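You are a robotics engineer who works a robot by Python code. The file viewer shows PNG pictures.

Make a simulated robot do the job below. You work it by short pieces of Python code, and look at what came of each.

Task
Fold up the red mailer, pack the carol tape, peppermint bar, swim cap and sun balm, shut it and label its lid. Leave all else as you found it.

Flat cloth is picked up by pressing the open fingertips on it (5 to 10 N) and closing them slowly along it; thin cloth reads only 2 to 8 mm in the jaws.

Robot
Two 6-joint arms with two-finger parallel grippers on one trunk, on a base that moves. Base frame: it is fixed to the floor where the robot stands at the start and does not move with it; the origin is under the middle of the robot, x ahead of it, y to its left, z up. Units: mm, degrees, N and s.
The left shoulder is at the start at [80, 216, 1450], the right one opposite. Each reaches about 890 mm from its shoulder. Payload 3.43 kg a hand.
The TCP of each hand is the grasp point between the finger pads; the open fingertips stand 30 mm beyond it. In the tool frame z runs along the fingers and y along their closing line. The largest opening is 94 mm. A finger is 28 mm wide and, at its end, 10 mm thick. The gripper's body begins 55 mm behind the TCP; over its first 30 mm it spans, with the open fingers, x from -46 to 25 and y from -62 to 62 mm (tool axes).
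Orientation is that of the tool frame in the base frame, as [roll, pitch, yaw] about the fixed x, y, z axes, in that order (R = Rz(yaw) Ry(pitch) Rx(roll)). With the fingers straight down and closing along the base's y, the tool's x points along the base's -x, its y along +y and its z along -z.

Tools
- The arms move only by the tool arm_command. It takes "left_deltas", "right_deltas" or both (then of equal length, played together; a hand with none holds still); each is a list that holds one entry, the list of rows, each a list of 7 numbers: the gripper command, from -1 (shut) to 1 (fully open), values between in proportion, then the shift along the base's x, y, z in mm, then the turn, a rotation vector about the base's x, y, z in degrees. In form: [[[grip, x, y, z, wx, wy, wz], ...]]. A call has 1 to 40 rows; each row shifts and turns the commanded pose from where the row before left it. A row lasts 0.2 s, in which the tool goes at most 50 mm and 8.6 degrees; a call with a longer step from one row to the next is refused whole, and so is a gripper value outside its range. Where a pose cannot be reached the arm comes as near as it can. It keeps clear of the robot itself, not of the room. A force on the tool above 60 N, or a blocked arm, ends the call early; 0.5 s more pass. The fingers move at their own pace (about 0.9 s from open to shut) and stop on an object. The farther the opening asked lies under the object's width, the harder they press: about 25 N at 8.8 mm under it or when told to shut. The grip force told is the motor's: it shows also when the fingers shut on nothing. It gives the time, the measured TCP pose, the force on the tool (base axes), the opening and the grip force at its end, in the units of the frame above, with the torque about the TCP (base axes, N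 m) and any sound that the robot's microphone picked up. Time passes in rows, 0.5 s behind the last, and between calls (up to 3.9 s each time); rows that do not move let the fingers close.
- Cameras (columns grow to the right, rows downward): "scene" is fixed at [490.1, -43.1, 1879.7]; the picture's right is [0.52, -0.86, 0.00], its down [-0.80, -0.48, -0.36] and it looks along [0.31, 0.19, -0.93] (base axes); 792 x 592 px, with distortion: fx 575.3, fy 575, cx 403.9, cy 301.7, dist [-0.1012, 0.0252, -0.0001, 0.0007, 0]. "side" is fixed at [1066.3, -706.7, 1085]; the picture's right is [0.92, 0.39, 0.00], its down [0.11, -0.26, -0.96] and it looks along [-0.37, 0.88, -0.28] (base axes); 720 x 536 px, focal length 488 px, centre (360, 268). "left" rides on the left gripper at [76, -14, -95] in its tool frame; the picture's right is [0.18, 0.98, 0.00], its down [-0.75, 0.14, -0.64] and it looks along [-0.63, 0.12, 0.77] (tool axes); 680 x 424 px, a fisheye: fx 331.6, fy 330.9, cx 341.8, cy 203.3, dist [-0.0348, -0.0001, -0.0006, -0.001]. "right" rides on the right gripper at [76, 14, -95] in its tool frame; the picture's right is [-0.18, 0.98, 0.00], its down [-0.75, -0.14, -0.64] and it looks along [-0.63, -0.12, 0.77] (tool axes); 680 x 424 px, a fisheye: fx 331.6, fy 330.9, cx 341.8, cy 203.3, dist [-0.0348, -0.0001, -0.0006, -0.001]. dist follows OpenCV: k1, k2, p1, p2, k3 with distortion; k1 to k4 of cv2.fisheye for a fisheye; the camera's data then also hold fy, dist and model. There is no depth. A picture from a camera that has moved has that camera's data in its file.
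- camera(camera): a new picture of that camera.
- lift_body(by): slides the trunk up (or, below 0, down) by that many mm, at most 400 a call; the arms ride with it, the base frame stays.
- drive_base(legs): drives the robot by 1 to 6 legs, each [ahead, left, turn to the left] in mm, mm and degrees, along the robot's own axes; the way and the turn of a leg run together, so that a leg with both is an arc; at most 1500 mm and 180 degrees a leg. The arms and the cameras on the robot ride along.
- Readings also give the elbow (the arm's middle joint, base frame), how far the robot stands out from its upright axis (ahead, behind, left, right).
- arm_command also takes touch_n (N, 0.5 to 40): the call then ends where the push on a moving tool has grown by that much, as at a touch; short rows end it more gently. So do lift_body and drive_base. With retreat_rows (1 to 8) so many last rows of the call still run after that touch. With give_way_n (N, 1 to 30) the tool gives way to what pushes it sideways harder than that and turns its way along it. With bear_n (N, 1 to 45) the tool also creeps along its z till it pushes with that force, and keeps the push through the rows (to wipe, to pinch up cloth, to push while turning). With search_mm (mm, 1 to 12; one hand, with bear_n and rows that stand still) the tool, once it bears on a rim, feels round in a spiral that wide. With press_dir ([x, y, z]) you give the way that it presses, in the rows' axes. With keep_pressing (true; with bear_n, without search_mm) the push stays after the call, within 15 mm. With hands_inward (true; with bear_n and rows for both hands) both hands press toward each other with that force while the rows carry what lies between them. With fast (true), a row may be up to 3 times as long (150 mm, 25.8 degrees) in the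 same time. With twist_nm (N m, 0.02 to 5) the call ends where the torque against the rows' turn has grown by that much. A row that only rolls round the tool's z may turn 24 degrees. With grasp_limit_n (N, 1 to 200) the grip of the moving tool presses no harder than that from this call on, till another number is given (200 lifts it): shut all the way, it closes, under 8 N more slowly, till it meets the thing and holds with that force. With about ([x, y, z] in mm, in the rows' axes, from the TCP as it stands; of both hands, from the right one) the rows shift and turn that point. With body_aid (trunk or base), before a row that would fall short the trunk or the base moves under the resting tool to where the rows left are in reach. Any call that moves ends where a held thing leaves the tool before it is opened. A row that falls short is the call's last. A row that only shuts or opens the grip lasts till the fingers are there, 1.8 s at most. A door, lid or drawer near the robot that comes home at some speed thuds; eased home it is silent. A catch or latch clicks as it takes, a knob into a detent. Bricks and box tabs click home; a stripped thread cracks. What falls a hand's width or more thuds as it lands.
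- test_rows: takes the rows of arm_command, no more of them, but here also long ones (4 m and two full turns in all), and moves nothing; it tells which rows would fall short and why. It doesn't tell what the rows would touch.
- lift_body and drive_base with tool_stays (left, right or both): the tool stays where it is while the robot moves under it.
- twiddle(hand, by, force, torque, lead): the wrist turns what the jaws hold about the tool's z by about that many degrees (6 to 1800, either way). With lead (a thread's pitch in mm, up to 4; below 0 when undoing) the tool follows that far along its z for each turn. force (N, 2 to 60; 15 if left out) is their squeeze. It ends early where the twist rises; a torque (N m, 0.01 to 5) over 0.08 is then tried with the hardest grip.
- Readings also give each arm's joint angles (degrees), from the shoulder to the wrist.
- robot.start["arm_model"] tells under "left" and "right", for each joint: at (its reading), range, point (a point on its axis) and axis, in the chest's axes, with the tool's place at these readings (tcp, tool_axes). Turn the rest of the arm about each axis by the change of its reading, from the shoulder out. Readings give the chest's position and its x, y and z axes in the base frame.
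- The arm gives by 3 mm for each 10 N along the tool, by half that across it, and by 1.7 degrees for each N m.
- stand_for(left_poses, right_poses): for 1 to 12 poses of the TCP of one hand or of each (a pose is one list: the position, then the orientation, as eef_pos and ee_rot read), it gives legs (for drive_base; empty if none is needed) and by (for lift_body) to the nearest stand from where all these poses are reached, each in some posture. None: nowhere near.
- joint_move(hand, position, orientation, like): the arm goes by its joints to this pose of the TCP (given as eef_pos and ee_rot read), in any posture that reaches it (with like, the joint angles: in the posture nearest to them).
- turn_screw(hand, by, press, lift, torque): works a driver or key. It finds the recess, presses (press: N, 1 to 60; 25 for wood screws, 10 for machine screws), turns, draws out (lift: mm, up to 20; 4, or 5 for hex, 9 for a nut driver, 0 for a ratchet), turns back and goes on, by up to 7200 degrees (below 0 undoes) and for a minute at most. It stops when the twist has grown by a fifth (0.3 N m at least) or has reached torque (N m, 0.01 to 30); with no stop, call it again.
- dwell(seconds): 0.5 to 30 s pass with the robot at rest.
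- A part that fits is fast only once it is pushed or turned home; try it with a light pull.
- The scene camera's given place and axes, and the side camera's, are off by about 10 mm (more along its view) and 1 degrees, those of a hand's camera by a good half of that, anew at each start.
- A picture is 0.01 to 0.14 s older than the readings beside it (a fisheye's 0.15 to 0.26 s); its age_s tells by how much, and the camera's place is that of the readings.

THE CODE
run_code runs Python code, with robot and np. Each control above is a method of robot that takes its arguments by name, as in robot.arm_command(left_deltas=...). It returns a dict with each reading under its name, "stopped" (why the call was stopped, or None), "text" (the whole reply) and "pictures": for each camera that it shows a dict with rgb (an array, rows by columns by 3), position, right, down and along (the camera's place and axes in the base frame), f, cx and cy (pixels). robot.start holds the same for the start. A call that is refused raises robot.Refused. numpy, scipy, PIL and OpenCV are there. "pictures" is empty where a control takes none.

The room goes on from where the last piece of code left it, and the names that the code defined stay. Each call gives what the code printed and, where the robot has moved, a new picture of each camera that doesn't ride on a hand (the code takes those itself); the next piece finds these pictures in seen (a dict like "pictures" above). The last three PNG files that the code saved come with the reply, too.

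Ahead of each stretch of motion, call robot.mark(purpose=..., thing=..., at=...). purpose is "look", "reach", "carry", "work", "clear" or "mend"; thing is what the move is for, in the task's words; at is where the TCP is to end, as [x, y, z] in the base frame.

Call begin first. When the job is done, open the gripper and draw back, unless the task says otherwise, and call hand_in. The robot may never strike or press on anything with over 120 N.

Request:
begin()

```text
The code runs in /workdir/runs/start0.
t: 0.0
left_eef_pos: [488.2, 201.4, 993.4]
left_ee_rot: [180.0, 0.1, 179.8]
left_ft_force: [0.6, 0.0, 0.7]
left_wrist_torque: [0.02, 0.0, 0.01]
left_grip_width: 94.0
left_grip_force: 0.1
left_joint angles: [-2.0, 10.7, 0.0, 103.7, -0.1, -114.4, 1.9]
left_elbow: [182.2, 211.7, 1103.0]
right_eef_pos: [532.3, -244.2, 944.6]
right_ee_rot: [180.0, 0.1, -180.0]
right_ft_force: [0.0, -0.2, -0.3]
right_wrist_torque: [0.01, 0.01, -0.01]
right_grip_width: 93.7
right_grip_force: 0.1
right_joint angles: [3.6, 15.9, 0.0, 87.3, 0.0, -103.3, -3.6]
right_elbow: [214.3, -224.1, 1111.9]
trunk travel left (down, up): [-782.0, 58.0]
robot x, y, heading: [-0.1, -4.1, -0.1]
stands out: [578.0, 332.0, 304.0, 306.0]
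chest position: [1.0, -0.1, 1449.7]
chest axes: [[1.0, 0.0, -0.0002], [0.0, 1.0, 0.0], [0.0002, 0.0, 1.0]]
at 0 s; pictures: scene, side
```

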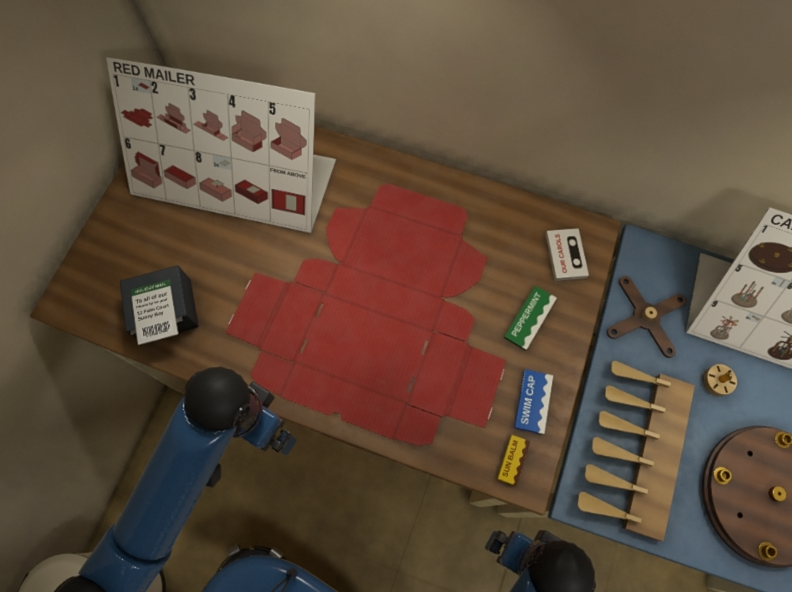

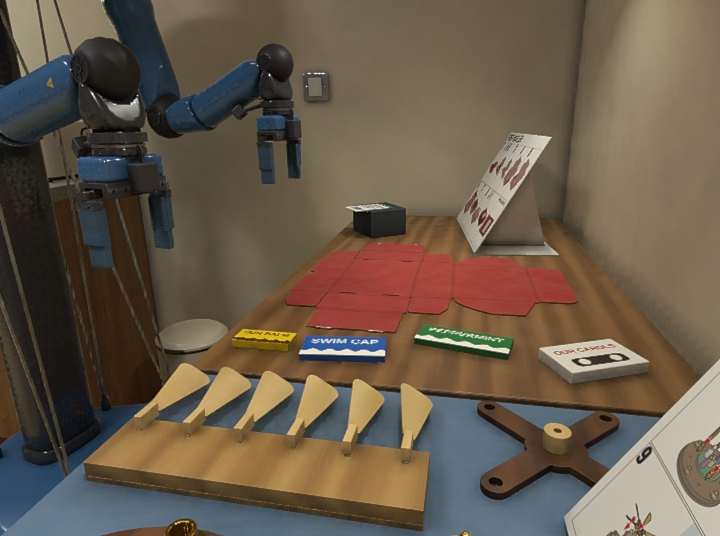

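```python
from PIL import Image
import cv2, json
print(robot.start.keys())
print(robot.start['text'])
print(robot.start['arm_model'])
P=robot.start['pictures']
for k,v in P.items():
    print(k,{a:b for a,b in v.items() if a!='rgb'})
def crop(rgb,box,s,name):
    im=Image.fromarray(rgb).crop(box); im=im.resize((int(im.width*s),int(im.height*s)),Image.LANCZOS); im.save(name)
crop(P['scene']['rgb'],(95,45,345,245),5,'a.png')
crop(P['scene']['rgb'],(210,165,600,500),3,'b.png')
l=robot.camera(camera='left'); r=robot.camera(camera='right')
print(l.keys())
Image.fromarray(np.vstack([l['pictures']['left']['rgb'],r['pictures']['right']['rgb']])).save('c.png')
```

```text
dict_keys(['stopped', 'text', 't', 'left_eef_pos', 'left_ee_rot', 'left_ft_force', 'left_wrist_torque', 'left_grip_width', 'left_grip_force', 'left_joint angles', 'left_elbow', 'right_eef_pos', 'right_ee_rot', 'right_ft_force', 'right_wrist_torque', 'right_grip_width', 'right_grip_force', 'right_joint angles', 'right_elbow', 'trunk travel left (down, up)', 'robot x, y, heading', 'stands out', 'chest position', 'chest axes', 'pictures', 'arm_model'])
t: 0.0
left_eef_pos: [488.2, 201.4, 993.4]
left_ee_rot: [180.0, 0.1, 179.8]
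left_ft_force: [0.6, 0.0, 0.7]
left_wrist_torque: [0.02, 0.0, 0.01]
left_grip_width: 94.0
left_grip_force: 0.1
left_joint angles: [-2.0, 10.7, 0.0, 103.7, -0.1, -114.4, 1.9]
left_elbow: [182.2, 211.7, 1103.0]
right_eef_pos: [532.3, -244.2, 944.6]
right_ee_rot: [180.0, 0.1, -180.0]
right_ft_force: [0.0, -0.2, -0.3]
right_wrist_torque: [0.01, 0.01, -0.01]
right_grip_width: 93.7
right_grip_force: 0.1
right_joint angles: [3.6, 15.9, 0.0, 87.3, 0.0, -103.3, -3.6]
right_elbow: [214.3, -224.1, 1111.9]
trunk travel left (down, up): [-782.0, 58.0]
robot x, y, heading: [-0.1, -4.1, -0.1]
stands out: [578.0, 332.0, 304.0, 306.0]
chest position: [1.0, -0.1, 1449.7]
chest axes: [[1.0, 0.0, -0.0002], [0.0, 1.0, 0.0], [0.0002, 0.0, 1.0]]
{'left': {'at': [-2.0, 10.7, 0.0, 103.75, -0.05, -114.38, 1.85], 'range': [[-107.0, 107.0], [-66.0, 124.0], [0.0, 0.0], [2.0, 147.0], [-164.0, 164.0], [-115.0, 115.0], [-172.0, 172.0]], 'point': [[79.7, 215.6, 102.1], [79.7, 215.6, 0.2], [99.9, 214.9, -106.6], [183.4, 212.0, -349.0], [291.1, 208.3, -340.6], [487.5, 201.4, -251.2], [487.7, 201.5, -321.2]], 'axis': [[-0.0002, 0.0, 1.0], [-0.0349, -0.9994, 0.0], [0.0, 0.0, 0.0], [-0.0349, -0.9994, 0.0], [-0.9097, 0.0318, -0.4141], [-0.0345, -0.9994, -0.0008], [-0.0015, -0.0008, 1.0]], 'slides': [False, False, False, False, False, False, False], 'tcp': [487.9, 201.6, -456.2], 'tool_axes': [[-1.0, 0.0022, -0.0015], [0.0022, 1.0, 0.0008], [0.0015, 0.0008, -1.0]]}, 'right': {'at': [3.62, 15.92, 0.0, 87.34, 0.0, -103.26, -3.62], 'range': [[-107.0, 107.0], [-66.0, 124.0], [0.0, 0.0], [2.0, 147.0], [-164.0, 164.0], [-115.0, 115.0], [-172.0, 172.0]], 'point': [[79.7, -215.6, 102.1], [79.7, -215.6, 0.2], [109.5, -217.5, -104.3], [214.5, -224.2, -338.1], [321.7, -230.9, -350.8], [531.4, -244.2, -301.2], [531.4, -244.2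, -371.2]], 'axis': [[0.0002, 0.0, -1.0], [-0.0632, -0.998, 0.0], [0.0, 0.0, 0.0], [-0.0632, -0.998, 0.0], [0.9713, -0.0615, 0.2296], [-0.0632, -0.998, 0.0], [0.0002, 0.0, -1.0]], 'slides': [False, False, False, False, False, False, False], 'tcp': [531.5, -244.2, -506.2], 'tool_axes': [[-1.0, 0.0, -0.0002], [0.0, 1.0, 0.0], [0.0002, 0.0, -1.0]]}}
scene {'position': array([ 490.1,  -43.1, 1879.7]), 'right': array([ 0.5156, -0.8568,  0.    ]), 'down': array([-0.7997, -0.4813, -0.3591]), 'along': array([ 0.3077,  0.1852, -0.9333]), 'f': 575.3, 'cx': 403.9, 'cy': 301.7, 'fy': 575.0, 'dist': array([-1.012e-01,  2.520e-02, -1.000e-04,  7.000e-04,  0.000e+00]), 'model': 'radial', 'age_s': 0.063}
right {'position': array([ 455.4, -230.7, 1037.8]), 'right': array([0.1847, 0.9828, 0.    ]), 'down': array([ 0.7538, -0.1417,  0.6416]), 'along': array([ 0.6306, -0.1184, -0.767 ]), 'f': 331.6, 'cx': 341.8, 'cy': 203.3, 'fy': 330.9, 'dist': array([-0.0348, -0.0001, -0.0006, -0.001 ]), 'model': 'fisheye', 'age_s': 0.201}
left {'position': array([ 411. ,  187. , 1089.5]), 'right': array([-0.1834,  0.983 ,  0.0021]), 'down': array([0.7527, 0.1391, 0.6435]), 'along': array([ 0.6323,  0.1196, -0.7655]), 'f': 331.6, 'cx': 341.8, 'cy': 203.3, 'fy': 330.9, 'dist': array([-0.0348, -0.0001, -0.0006, -0.001 ]), 'model': 'fisheye', 'age_s': 0.198}
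side {'position': array([1066.3, -706.7, 1085. ]), 'right': array([0.921 , 0.3895, 0.    ]), 'down': array([ 0.1107, -0.2617, -0.9588]), 'along': array([-0.3734,  0.8831, -0.2842]), 'f': 488.1, 'cx': 360.0, 'cy': 268.0, 'age_s': 0.077}
dict_keys(['stopped', 'text', 'taken', 'pictures'])
at 0 s; pictures: a.png, b.png, c.png
```

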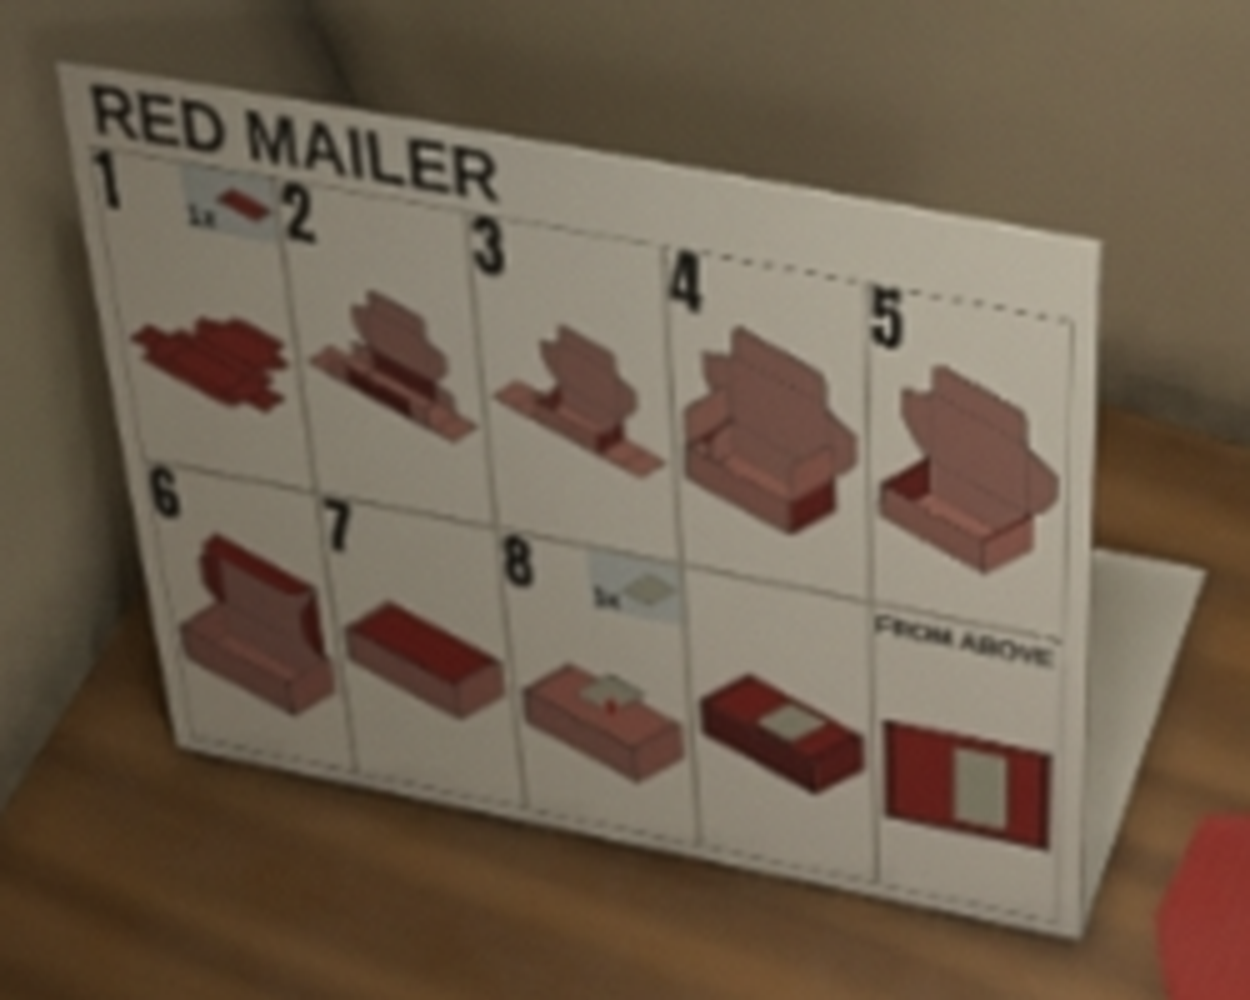

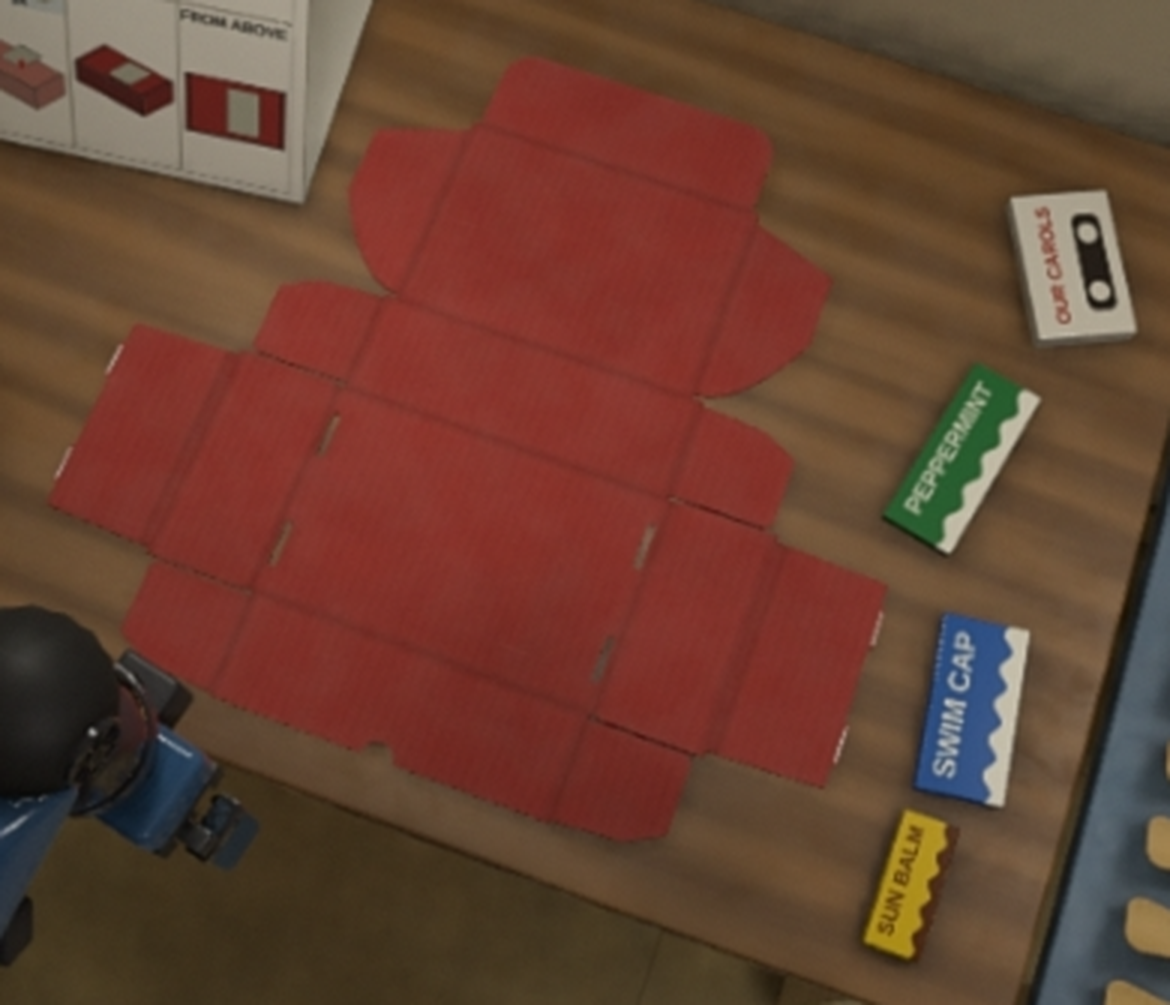

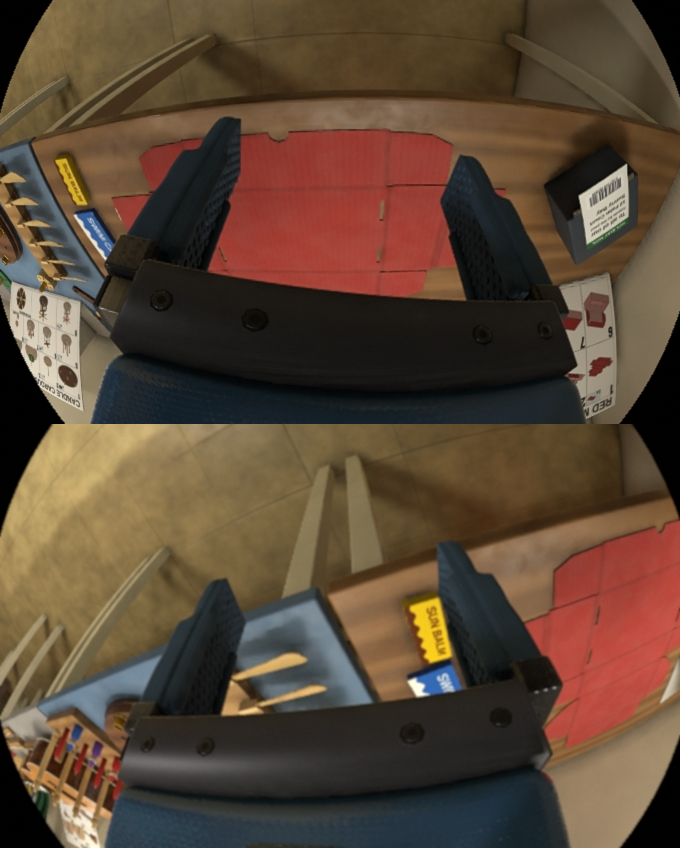

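```python
from scipy.spatial.transform import Rotation as Rot
from scipy.optimize import least_squares
np.set_printoptions(precision=1,suppress=True,linewidth=160)
def Kd(c):
    K=np.array([[c['f'],0,c['cx']],[0,c.get('fy',c['f']),c['cy']],[0,0,1.]])
    return K,np.array(c.get('dist',np.zeros(5)),float)
def Rc(c): return np.array([c['right'],c['down'],c['along']],float)
def proj(c,X):
    X=np.atleast_2d(np.array(X,float)); Y=(X-c['position'])@Rc(c).T
    K,d=Kd(c)
    if c.get('model')=='fisheye':
        r=np.hypot(Y[:,0],Y[:,1]); th=np.arctan2(r,Y[:,2]); td=th*(1+d[0]*th**2+d[1]*th**4+d[2]*th**6+d[3]*th**8)
        s=td/np.maximum(r,1e-9)
        return np.c_[K[0,0]*Y[:,0]*s+K[0,2],K[1,1]*Y[:,1]*s+K[1,2]]
    return cv2.projectPoints(Y,np.zeros(3),np.zeros(3),K,d)[0][:,0]
def ray(c,uv):
    uv=np.atleast_2d(np.array(uv,float)); K,d=Kd(c)
    if c.get('model')=='fisheye':
        x=(uv[:,0]-K[0,2])/K[0,0]; y=(uv[:,1]-K[1,2])/K[1,1]; td=np.hypot(x,y); th=td.copy()
        for i in range(30): th=td/(1+d[0]*th**2+d[1]*th**4+d[2]*th**6+d[3]*th**8)
        v=np.c_[np.sin(th)*x/np.maximum(td,1e-9),np.sin(th)*y/np.maximum(td,1e-9),np.cos(th)]
    else:
        n=cv2.undistortPointsIter(uv[:,None,:],K,d,None,None,(3,50,1e-9))[:,0]; v=np.c_[n,np.ones(len(n))]
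    v=v@Rc(c); return v/np.linalg.norm(v,axis=1,keepdims=True)
def onz(c,uv,z):
    v=ray(c,uv); p=np.array(c['position']); return p+v*((z-p[2])/v[:,2])[:,None]
def tri(obs):
    A=np.zeros((3,3));b=np.zeros(3)
    for c,uv in obs:
        v=ray(c,uv)[0]; M=np.eye(3)-np.outer(v,v); A+=M;b+=M@c['position']
    X=np.linalg.solve(A,b); return X,[np.round(proj(c,X)[0]-uv,1) for c,uv in obs]
from PIL import ImageDraw
def cropg(rgb,box,s,name,step=10,pts=None,gain=1.0):
    a=np.clip(rgb.astype(float)*gain,0,255).astype(np.uint8)
    im=Image.fromarray(a).crop(box); im=im.resize((int(im.width*s),int(im.height*s)),Image.BICUBIC); d=ImageDraw.Draw(im)
    for u in range((box[0]//step+1)*step,box[2],step):
        x=(u-box[0]+.5)*s; d.line([x,0,x,8],fill='yellow'); 
        if u%(2*step)==0: d.text((x+2,8),str(u),fill='yellow')
    for v in range((box[1]//step+1)*step,box[3],step):
        y=(v-box[1]+.5)*s; d.line([0,y,8,y],fill='yellow')
        if v%(2*step)==0: d.text((10,y-5),str(v),fill='yellow')
    if pts is not None:
        for (u,v) in pts:
            x=(u-box[0]+.5)*s;y=(v-box[1]+.5)*s; d.ellipse([x-2,y-2,x+2,y+2],outline='cyan')
    im.save(name); return im
S0=P['scene'];D0=P['side'];L0=l['pictures']['left'];R0=r['pictures']['right']
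cropg(D0['rgb'],(220,190,660,400),3.5,'a.png',gain=1.3)
cropg(L0['rgb'],(40,90,680,330),2.5,'b.png',gain=1.3)
cropg(R0['rgb'],(320,60,680,360),4,'c.png',gain=1.3)
```

```text
at 0 s; pictures: a.png, b.png, c.png
```

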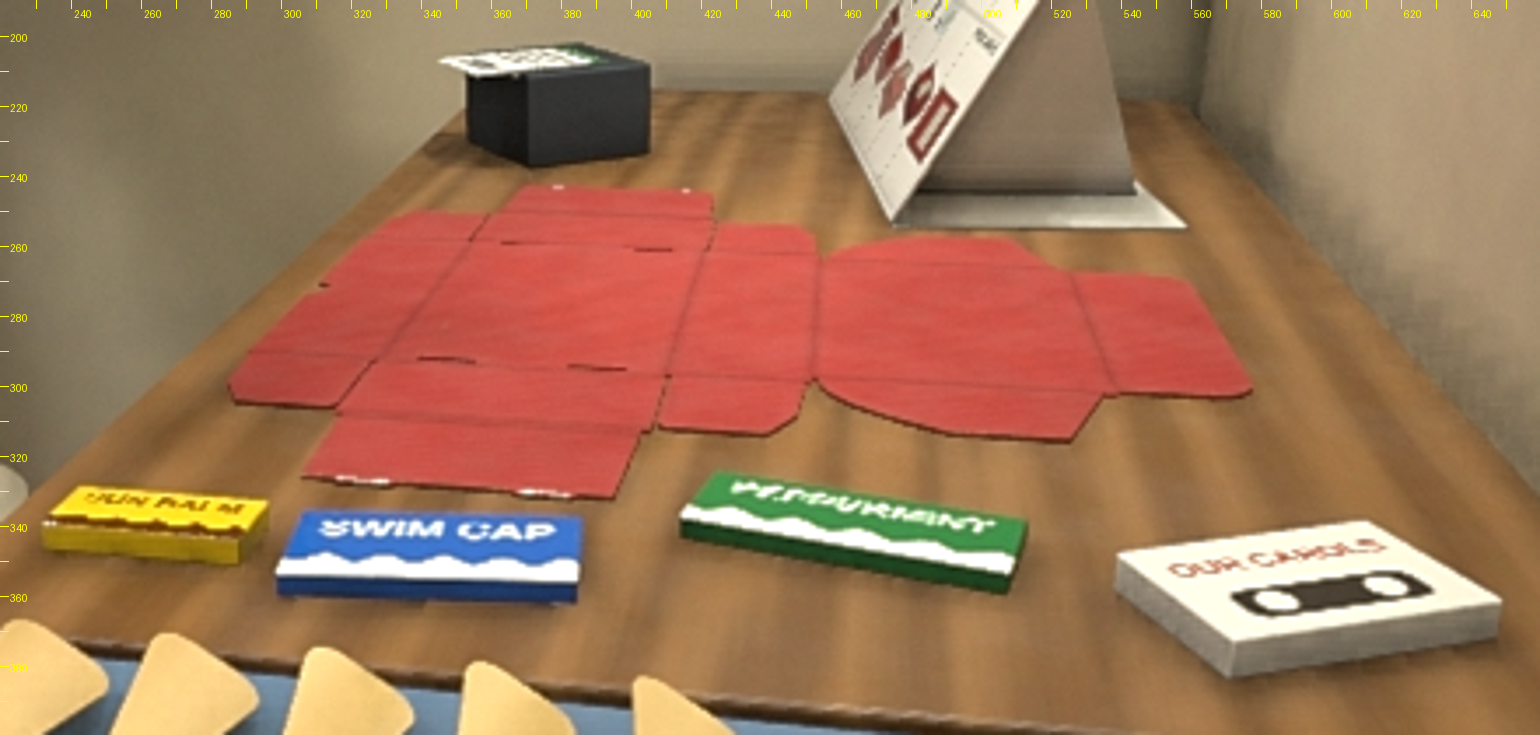

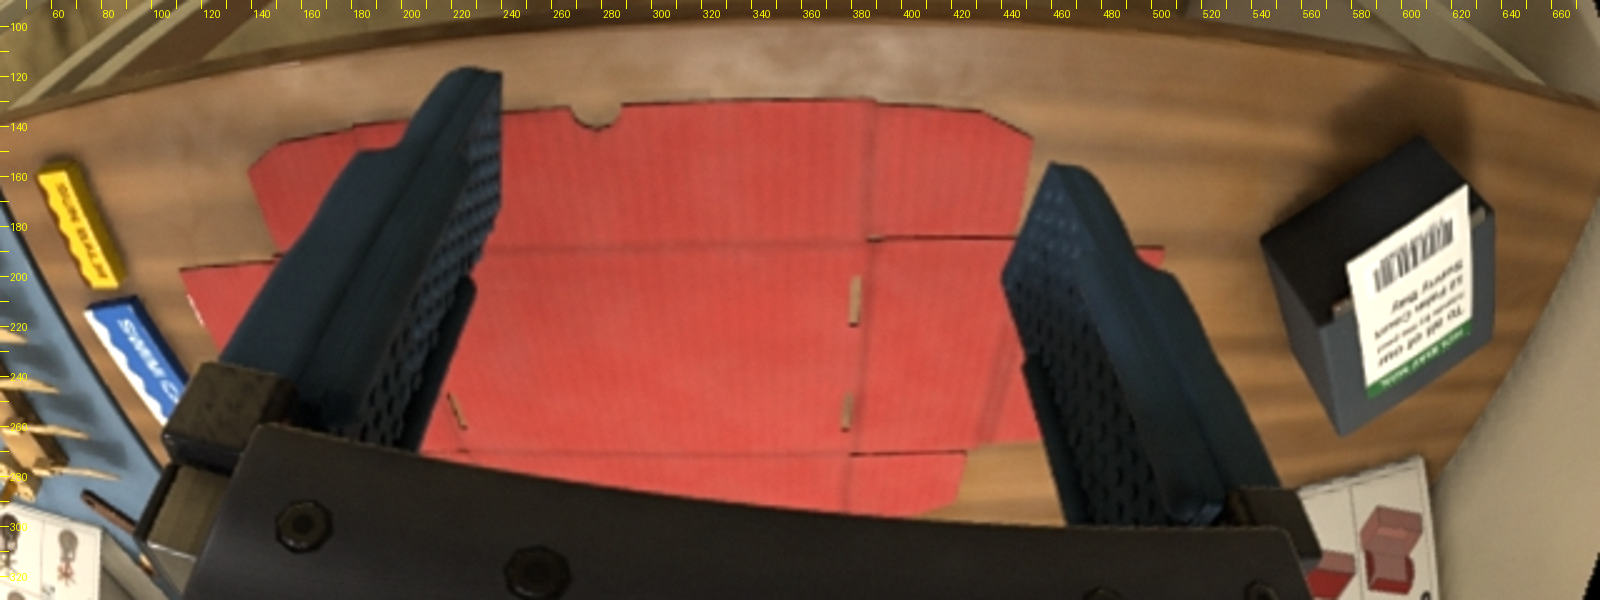

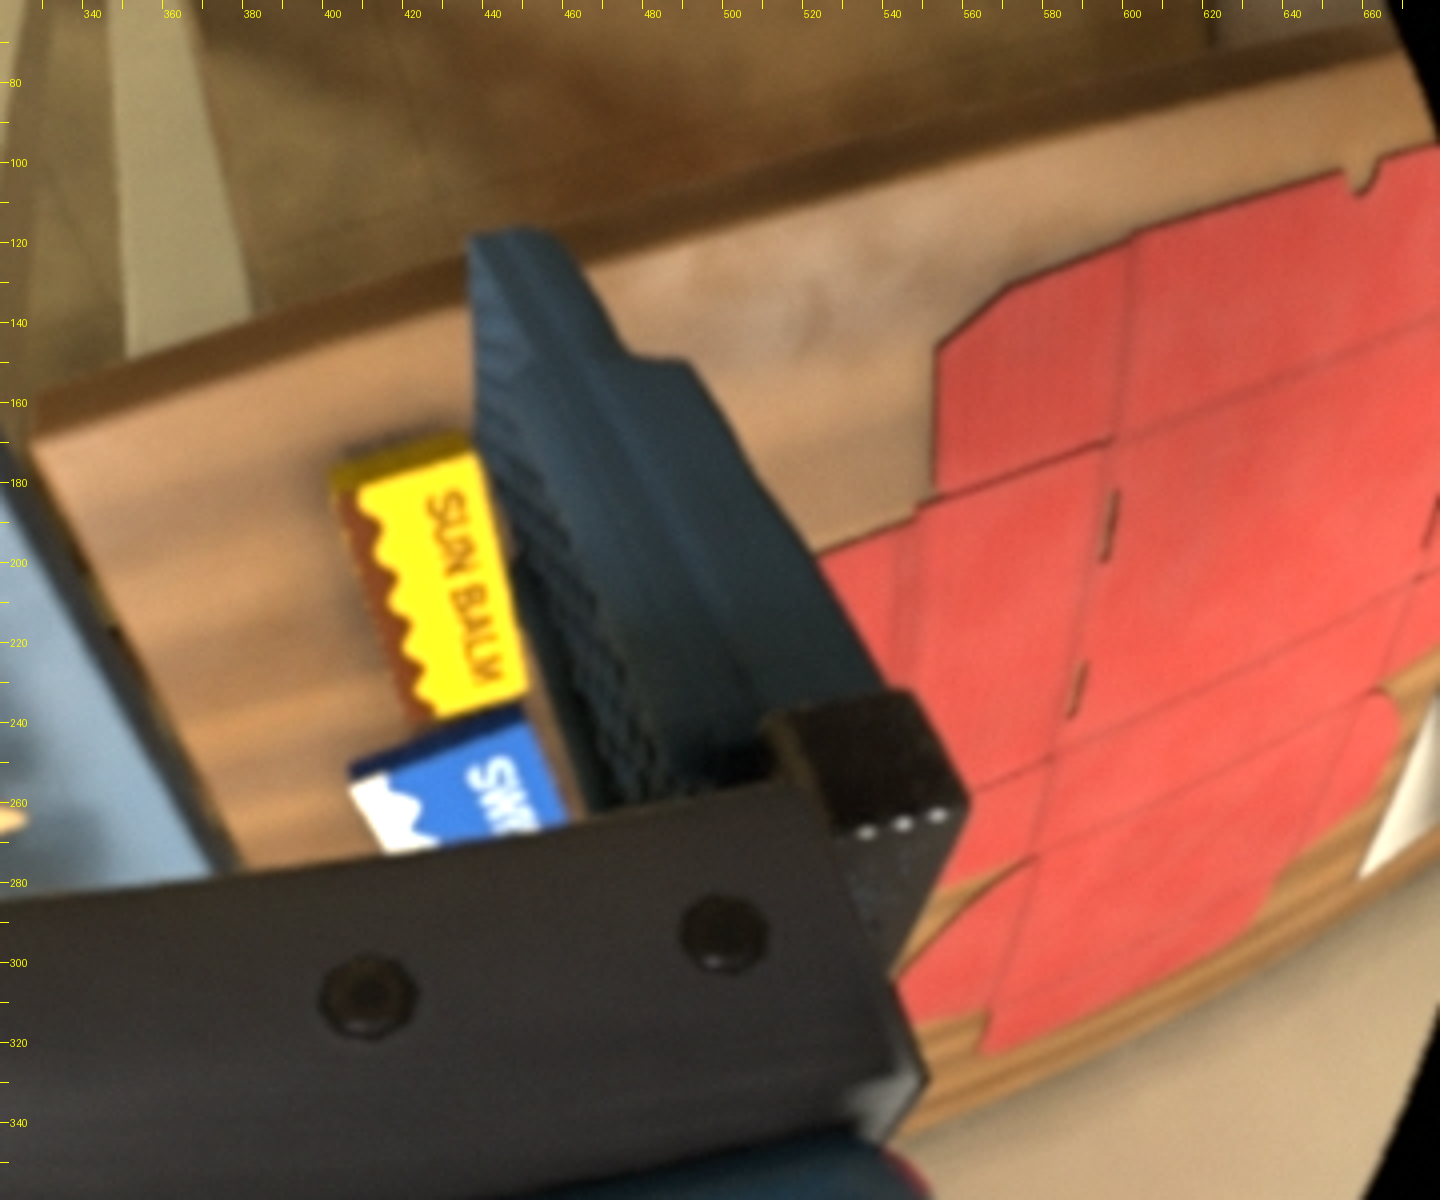

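```python
def shot(name,n=1):
    cs=[robot.camera(camera=name)['pictures'][name] for i in range(n)]
    c=dict(cs[-1]); c['rgb']=np.mean([x['rgb'].astype(float) for x in cs],0).round().astype(np.uint8); return c
S0=shot('scene',6); D0=shot('side',4); L0=shot('left',3); R0=shot('right',3)
cropg(S0['rgb'],(215,235,395,430),7,'a.png',gain=1.5)
cropg(S0['rgb'],(360,275,570,495),6,'b.png',gain=1.5)
cropg(S0['rgb'],(310,170,600,360),5,'c.png',gain=1.5)
```

```text
at 0 s; pictures: a.png, b.png, c.png
```

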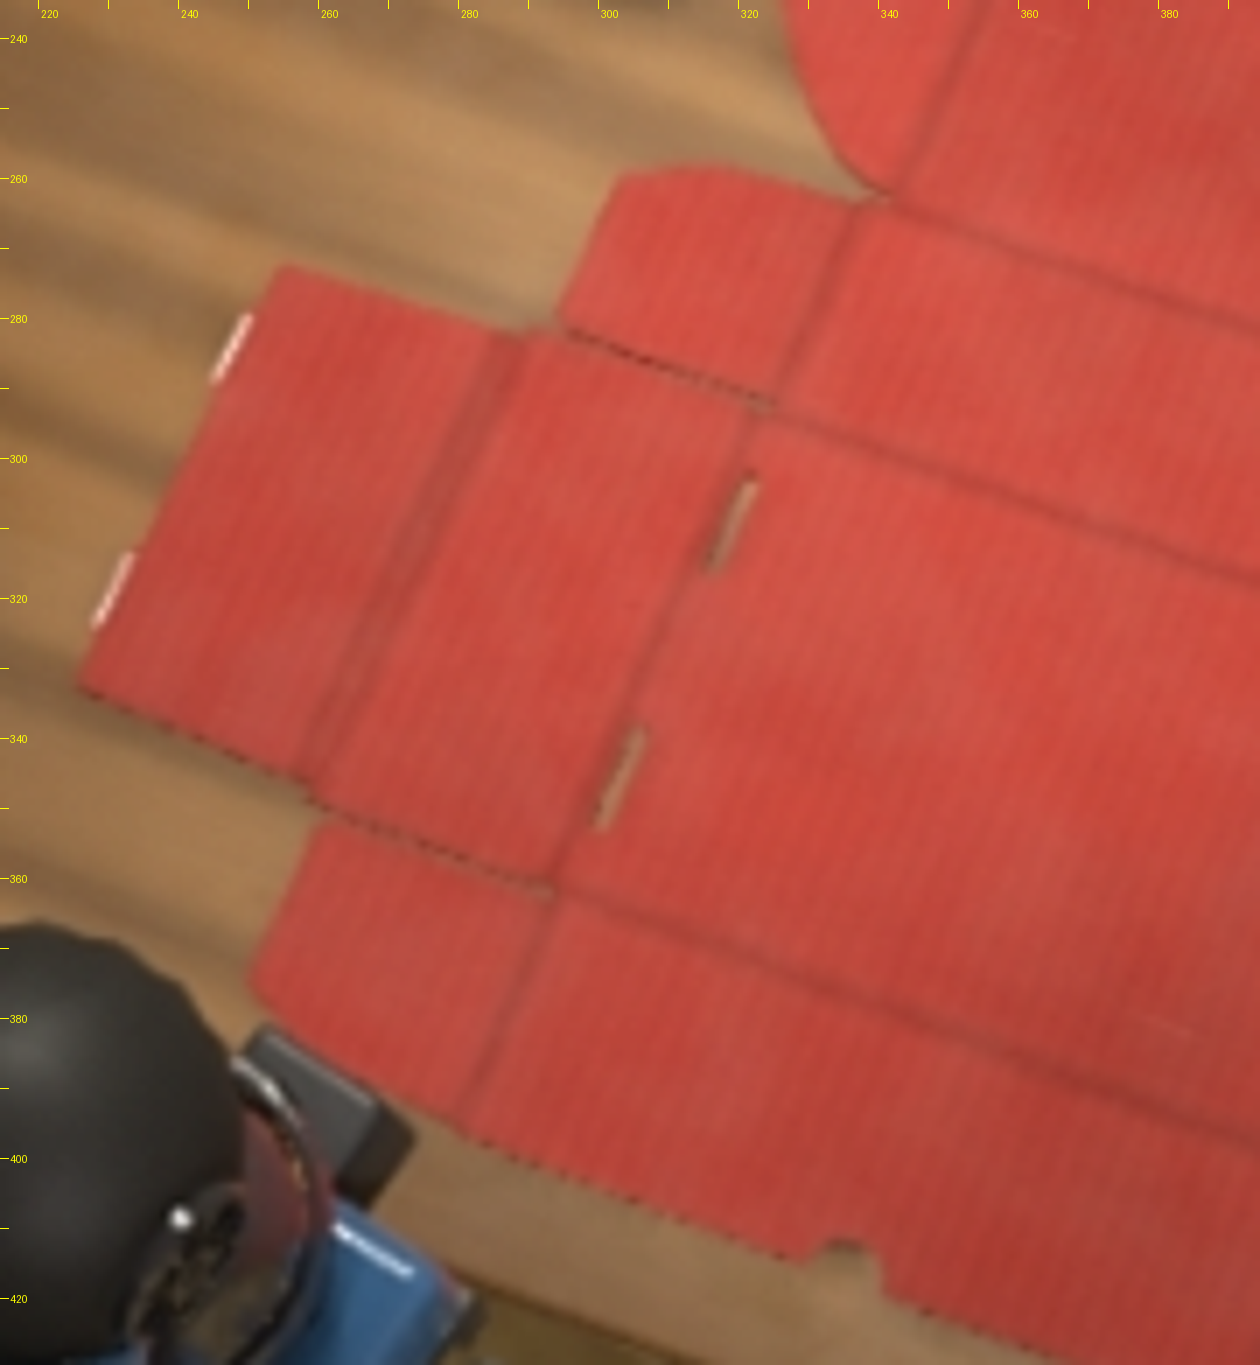

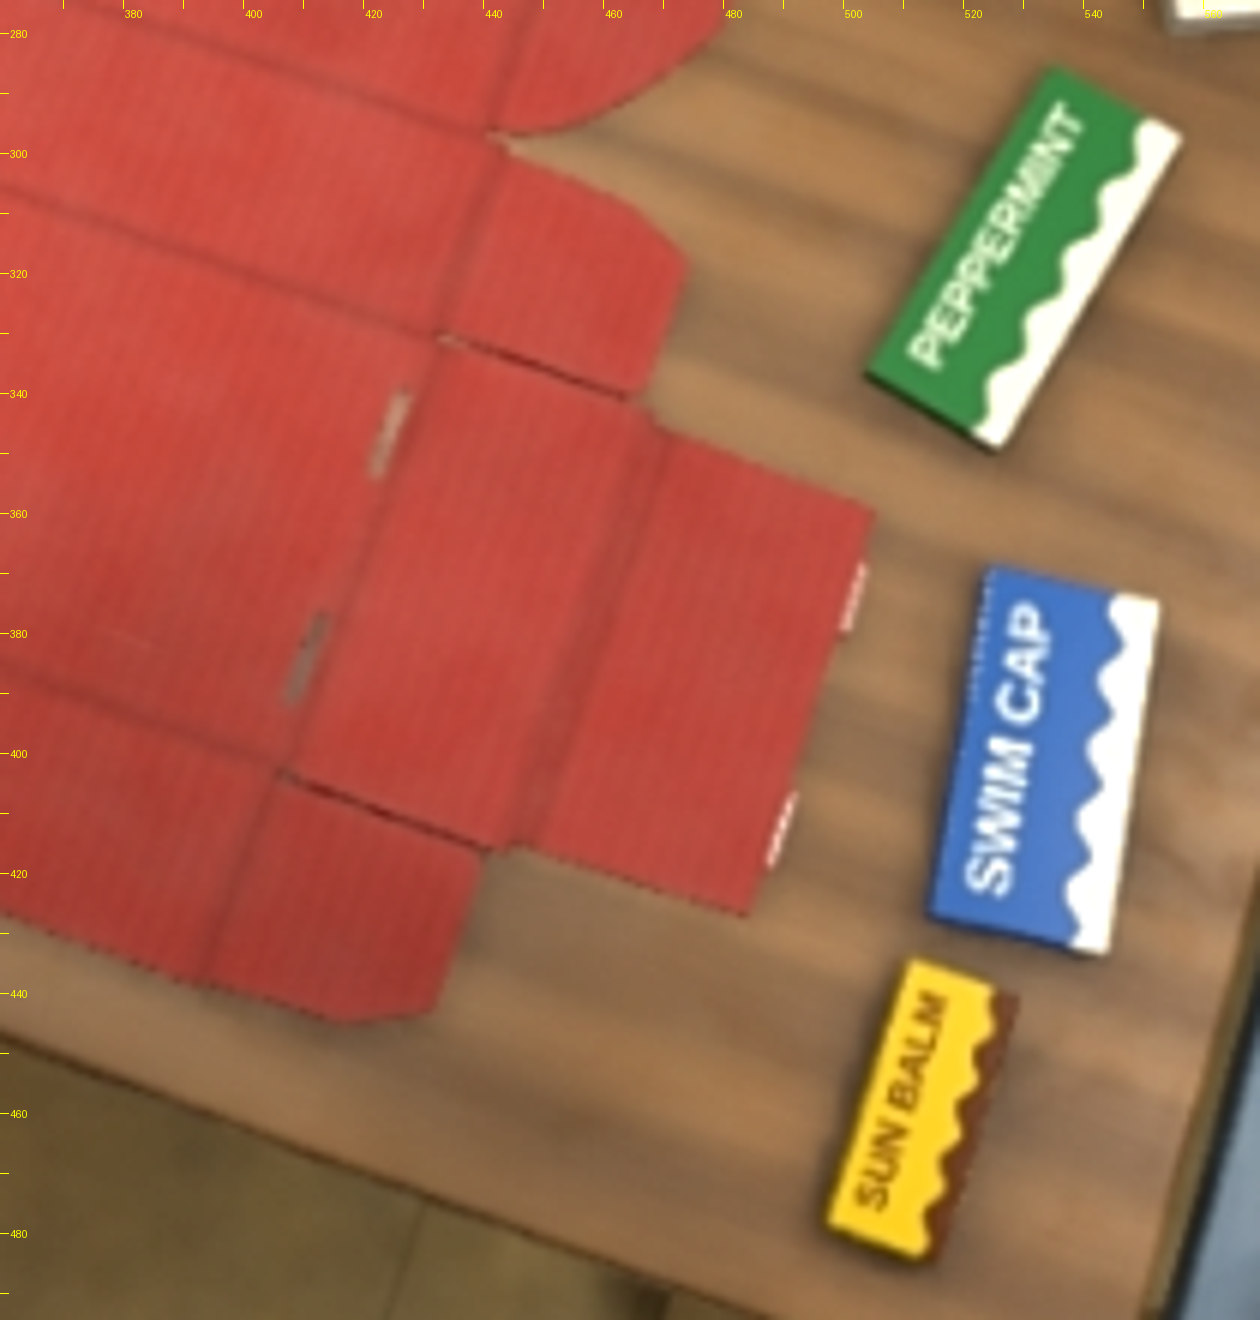

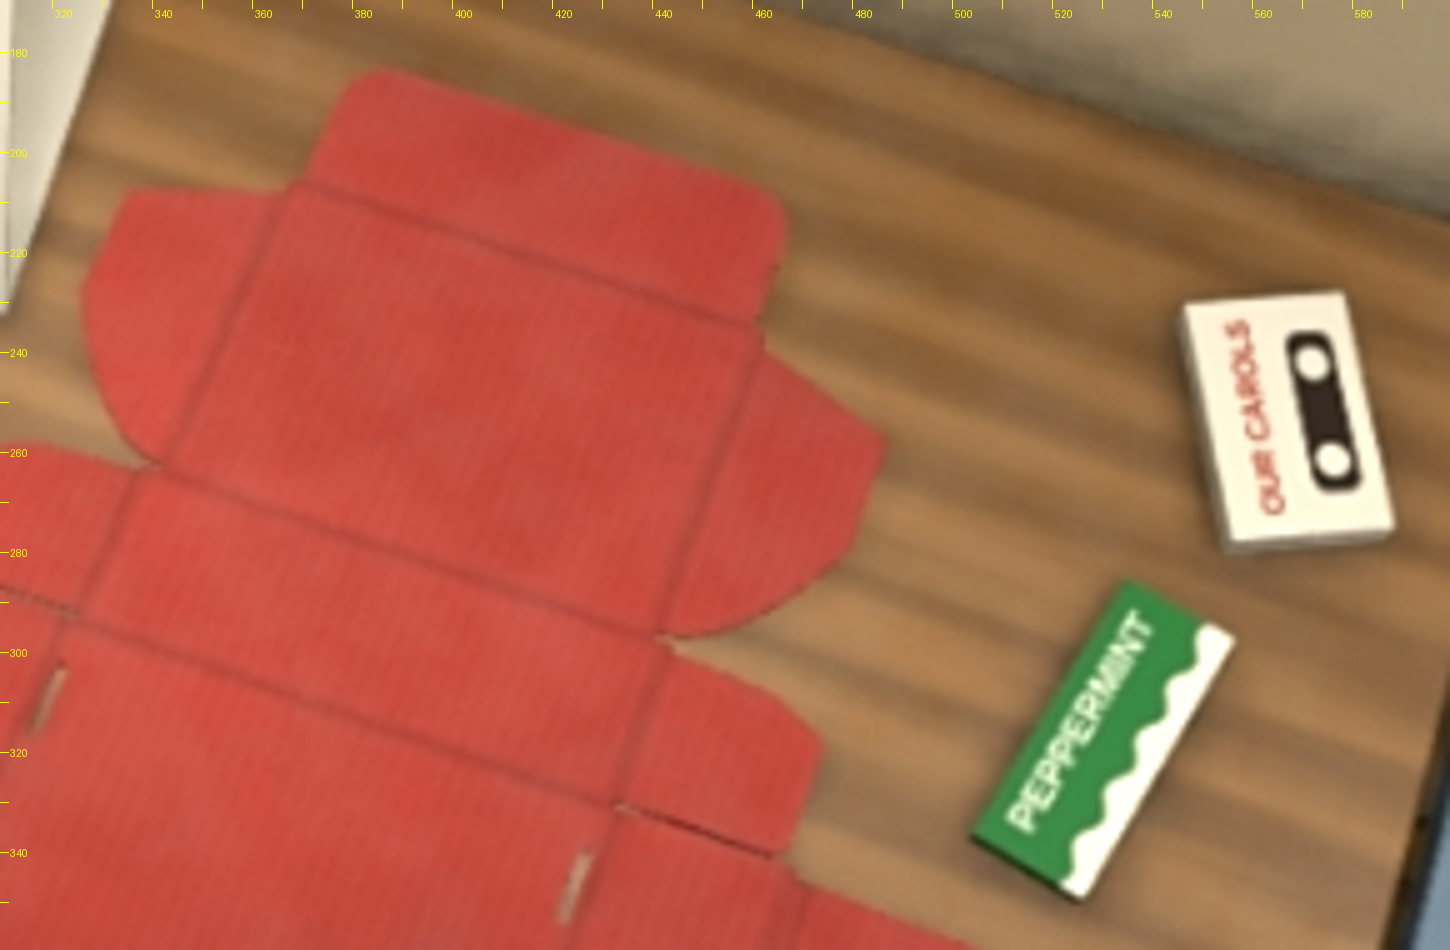

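```python
def px(b,s,d): return {k:np.array([b[0]+v[0]/s-.5,b[1]+v[1]/s-.5]) for k,v in d.items()}
oS={**px((215,235),7,dict(sLB=(731,525),sLF=(621,778),cBL=(765,403),cFL=(548,890),iLB=(283,265),iLF=(77,686),notch=(846,1243),eFLo=(247,980),tLB=(232,347),tLF=(113,589),eBLo=(621,175))),
 **px((360,275),6,dict(sRB=(389,433),sRF=(306,659),cBR=(447,340),cFR=(283,772),iRB=(877,512),iRF=(748,915),tRB=(854,597),tRF=(782,830),eFRo=(435,1012),eFRf=(340,1024),eBRo=(688,262),
   Xb1=(911,958),Xb2=(1020,995),Xb3=(935,1262),Xb4=(827,1222),Xs1=(988,565),Xs2=(1159,600),Xs3=(1108,953),Xs4=(930,915),Xp1=(1052,65),Xp2=(1183,137),Xp3=(998,450),Xp4=(866,372))),
 **px((310,170),5,dict(hL=(158,464),hR=(660,637),lL=(293,182),lR=(760,327),wR=(887,438),wL=(130,190),Xt1=(1184,305),Xt2=(1343,292),Xt3=(1395,527),Xt4=(1231,541)))}
oD=px((220,190),3.5,dict(sRF=(446,359),sRB=(597,367),sLF=(520,243),sLB=(654,249),iRB=(614,496),iRF=(302,476),tRF=(362,481),tRB=(544,493),tLF=(558,187),tLB=(686,190),iLF=(525,186),iLB=(714,193),cBR=(668,376),cFR=(375,360),eFRo=(236,402),eFRf=(228,384),hR=(815,380),hL=(821,260),wR=(1071,438),lR=(1113,394),notch=(326,285),
  Xb4=(81,486),Xb1=(268,500),Xb2=(238,537),Xb3=(43,521),Xs4=(300,510),Xs1=(583,517),Xs2=(578,581),Xs3=(277,573),Xp4=(715,471),Xp1=(1027,519),Xp2=(1010,574),Xp3=(680,516),Xt4=(1117,553),Xt1=(1366,520),Xt2=(1501,599),Xt3=(1232,641)))
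oL=px((40,90),2.5,dict(sLF=(855,301),sLB=(847,413),sRB=(457,411),cFL=(875,239),cBL=(852,455),notch=(598,129),eFLo=(1032,137),eFRo=(248,171),eFRf=(280,143),iRF=(180,268),iLF=(1164,247)))
oR=px((320,60),4,dict(sRF=(1110,525),sRB=(1077,690),cFR=(1108,441),cBR=(1052,760),notch=(1361,195),eFRo=(937,348),eFRf=(1008,288),hR=(1030,858),Xb3=(333,492),Xb4=(474,452),Xb1=(528,690),Xb2=(405,727),Xs3=(349,784),Xs4=(524,722)))
cams=[S0,D0,L0,R0]; obs=[oS,oD,oL,oR]
names=sorted(oS)
def adj(c,p):
    c=dict(c); Rr=Rot.from_rotvec(np.radians(p[3:6])).as_matrix()
    c['position']=np.array(c['position'])+p[:3]
    for k in('right','down','along'): c[k]=Rr@np.array(c[k])
    return c
X0={}
for n in names:
    o=[(c,ob[n]) for c,ob in zip(cams,obs) if n in ob]
    X0[n]=tri(o)[0] if len(o)>1 else onz(S0,oS[n],840)[0]
    print(n,X0[n],len(o))
```

```text
Xb1 [ 726.  -145.6  790.1] 3
Xb2 [ 732.7 -181.   790.6] 3
Xb3 [ 648.3 -195.5  788.8] 3
Xb4 [ 642.4 -160.9  788.6] 3
Xp1 [1018.2  -39.4  794.2] 2
Xp2 [1017.9  -89.9  792.9] 2
Xp3 [886.7 -85.3 791.5] 2
Xp4 [887.7 -35.4 792.1] 2
Xs1 [ 850.2 -100.2  790.9] 2
Xs2 [ 868.2 -153.9  790.5] 2
Xs3 [ 758.9 -198.3  787.4] 3
Xs4 [ 741.2 -145.2  788.2] 3
Xt1 [1142.    -4.6  801. ] 2
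Xt2 [1182.5  -60.7  801.6] 2
Xt3 [1094.9 -125.4  798.9] 2
Xt4 [1053.8  -69.   799. ] 2
cBL [784.3 320.9 785. ] 2
cBR [829.9  84.5 781.2] 3
cFL [630.2 291.7 779.9] 2
cFR [677.3  56.1 777.7] 3
eBLo [806.6 382.5 840. ] 1
eBRo [873.3  30.3 840. ] 1
eFLo [567.2 355.8 762.8] 2
eFRf [619.6  -3.2 778.5] 4
eFRo [637.5 -26.  779.3] 4
hL [855.7 330.7 788. ] 2
hR [901.6 106.3 780.5] 3
iLB [744.6 473.5 788.3] 2
iLF [606.3 444.1 783.5] 3
iRB [849.9 -60.8 784. ] 2
iRF [711.9 -90.4 783.8] 3
lL [977.2 336.9 840. ] 1
lR [1041.9  146.4  788.4] 2
notch [591.6 159.  781.2] 4
sLB [748.  308.2 786.6] 3
sLF [665.3 290.2 787.4] 3
sRB [791.7  81.8 782.1] 4
sRF [712.6  69.  778.8] 3
tLB [719.4 473.5 786.8] 2
tLF [633.4 453.9 787.6] 2
tRB [820.6 -67.7 783.3] 2
tRF [741.  -83.9 782.1] 2
wL [939.3 393.  840. ] 1
wR [1026.2   76.   787.9] 2
at 0 s; pictures: none, as the robot has not moved
```

```python
flat=[n for n in names if n[0]!='X']; it=[n for n in names if n[0]=='X']
def unpack(x):
    cp=x[:24].reshape(4,6); zt=x[24]; hs=dict(zip('bspt',x[25:29])); xy=x[29:].reshape(-1,2)
    X={n:np.r_[xy[i],zt+(hs[n[1]] if n[0]=='X' else 0)] for i,n in enumerate(names)}
    return cp,zt,hs,X
def res(x):
    cp,zt,hs,X=unpack(x); r=[]
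    for i,(c,ob) in enumerate(zip(cams,obs)):
        ca=adj(c,cp[i]); ks=list(ob); r+=list(((proj(ca,[X[k] for k in ks])-np.array([ob[k] for k in ks]))/0.6).ravel())
        sp,sr=(7,0.7) if i<2 else (3.5,0.4)
        r+=list(cp[i,:3]/sp)+list(cp[i,3:]/sr)
    return np.array(r)
x0=np.r_[np.zeros(24),782,[8,8,8,15],np.array([X0[n][:2] for n in names]).ravel()]
s=least_squares(res,x0,loss='soft_l1'); cp,zt,hs,X=unpack(s.x)
print(np.round(cp,2).tolist(),zt,hs,np.sqrt(np.mean(s.fun**2)))
cov=np.linalg.inv(s.jac.T@s.jac); print('sd z',np.sqrt(cov[24,24]),np.sqrt(np.diag(cov)[29:31]))
C=(X['sLB']+X['sLF']+X['sRB']+X['sRF'])/4
ey=(X['iLB']+X['iLF']-X['iRB']-X['iRF']); ey/=np.linalg.norm(ey); ex=np.cross(ey,[0,0,1])
print(C,np.degrees(np.arctan2(ex[1],ex[0])))
for n in names: print(n,X[n],np.array([(X[n]-C)@ex,(X[n]-C)@ey]))
Sa=adj(S0,cp[0]);Da=adj(D0,cp[1])
def ortho(c,C,ex,ey,z,rx=(-200,450),ry=(-450,450),s=2):
    xs=np.arange(rx[1],rx[0],-1/s); ys=np.arange(ry[1],ry[0],-1/s)
    G=C[None,None,:]+xs[:,None,None]*ex+ys[None,:,None]*ey; G[...,2]=z
    uv=proj(c,G.reshape(-1,3)).reshape(len(xs),len(ys),2).astype(np.float32)
    im=Image.fromarray(np.clip(cv2.remap(c['rgb'],uv[...,0],uv[...,1],cv2.INTER_CUBIC)*1.4,0,255).astype(np.uint8)); d=ImageDraw.Draw(im)
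    for x in range(rx[0]//50*50,rx[1],50): d.line([0,(rx[1]-x)*s,12,(rx[1]-x)*s],fill='yellow'); d.text((14,(rx[1]-x)*s-5),str(x),fill='yellow')
    for y in range(ry[0]//50*50,ry[1],50): d.line([(ry[1]-y)*s,0,(ry[1]-y)*s,12],fill='yellow'); d.text(((ry[1]-y)*s,14),str(y),fill='yellow')
    return im
ortho(Sa,C,ex,ey,zt,rx=(-230,470),ry=(-450,650),s=1.5).save('a.png')
```

```text
[[2.42, -6.84, -4.49, -0.59, 0.28, 0.59], [2.21, -8.95, 0.34, -0.64, 0.67, 0.24], [0.19, 0.08, -0.88, -0.51, 0.78, -0.42], [-1.39, 3.64, 1.96, -0.01, -0.01, 0.33]] 779.8607034557283 {'b': np.float64(10.651587190027525), 's': np.float64(8.012400059502443), 'p': np.float64(7.759046035554626), 't': np.float64(13.027369418468968)} 0.7091984591300975
sd z 3.952214399676553 [3.2 3.9]
[723.1 177.6 779.9] 11.626440418809182
Xb1 [ 721.6 -152.4  790.5] [ -68.  -322.9]
Xb2 [ 728.9 -187.7  790.5] [ -67.9 -358.9]
Xb3 [ 644.6 -203.1  790.5] [-153.6 -357. ]
Xb4 [ 638.3 -168.7  790.5] [-152.9 -322. ]
Xp1 [1014.6  -51.9  787.6] [ 239.2 -283.5]
Xp2 [1014.4 -102.9  787.6] [ 228.8 -333.3]
Xp3 [883.4 -99.3 787.6] [ 101.2 -303.4]
Xp4 [883.9 -49.5 787.6] [ 111.7 -254.8]
Xs1 [ 847.  -114.6  787.9] [  62.4 -311.2]
Xs2 [ 865.1 -168.2  787.9] [  69.4 -367.3]
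Xs3 [ 755.1 -204.4  787.9] [ -45.6 -380.6]
Xs4 [ 737.  -152.   787.9] [ -52.8 -325.6]
Xt1 [1138.5  -16.   792.9] [ 367.9 -273.3]
Xt2 [1179.2  -71.3  792.9] [ 396.6 -335.7]
Xt3 [1091.6 -137.5  792.9] [ 297.5 -382.9]
Xt4 [1050.4  -81.5  792.9] [ 268.4 -319.7]
cBL [776.8 309.2 779.9] [ 79.1 118.1]
cBR [823.   76.2 779.9] [  77.4 -119.4]
cFL [622.5 279.4 779.9] [-78.  120.1]
cFR [670.9  45.3 779.9] [ -77.9 -119. ]
eBLo [814.  387.9 779.9] [131.4 187.7]
eBRo [889.1  19.9 779.9] [ 130.8 -187.8]
eFLo [555.4 334.9 779.9] [-132.6  188. ]
eFRf [614.1 -11.3 779.9] [-144.9 -163. ]
eFRo [631.8 -33.5 779.9] [-131.9 -188.3]
hL [849.4 315.9 779.9] [151.5 110.1]
hR [894.1  98.4 779.9] [ 151.5 -112. ]
iLB [737.2 457.3 779.9] [ 70.1 271.2]
iLF [598.8 429.8 779.9] [-70.9 272.1]
iRB [846.4 -75.  779.9] [  69.9 -272.2]
iRF [ 708.7 -102.8  779.9] [ -70.6 -271.7]
lL [993.1 341.8 779.9] [297.5 106.5]
lR [1036.1  133.   779.9] [ 297.6 -106.7]
notch [586.6 149.1 779.9] [-139.5   -0.3]
sLB [741.4 296.8 779.9] [ 41.9 113.2]
sLF [660.3 279.8 779.9] [-41.  112.8]
sRB [785.1  74.7 779.9] [  39.9 -113.2]
sRF [705.8  58.9 779.9] [ -40.9 -112.7]
tLB [709.2 455.2 779.9] [ 42.3 274.7]
tLF [627.4 437.4 779.9] [-41.4 273.8]
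tRB [817.1 -82.4 779.9] [  39.6 -273.5]
tRF [737.7 -99.3 779.9] [ -41.5 -274.1]
wL [952.6 400.  779.9] [269.6 171.7]
wR [1021.7   63.3  779.9] [ 269.5 -172. ]
at 0 s; pictures: a.png
```

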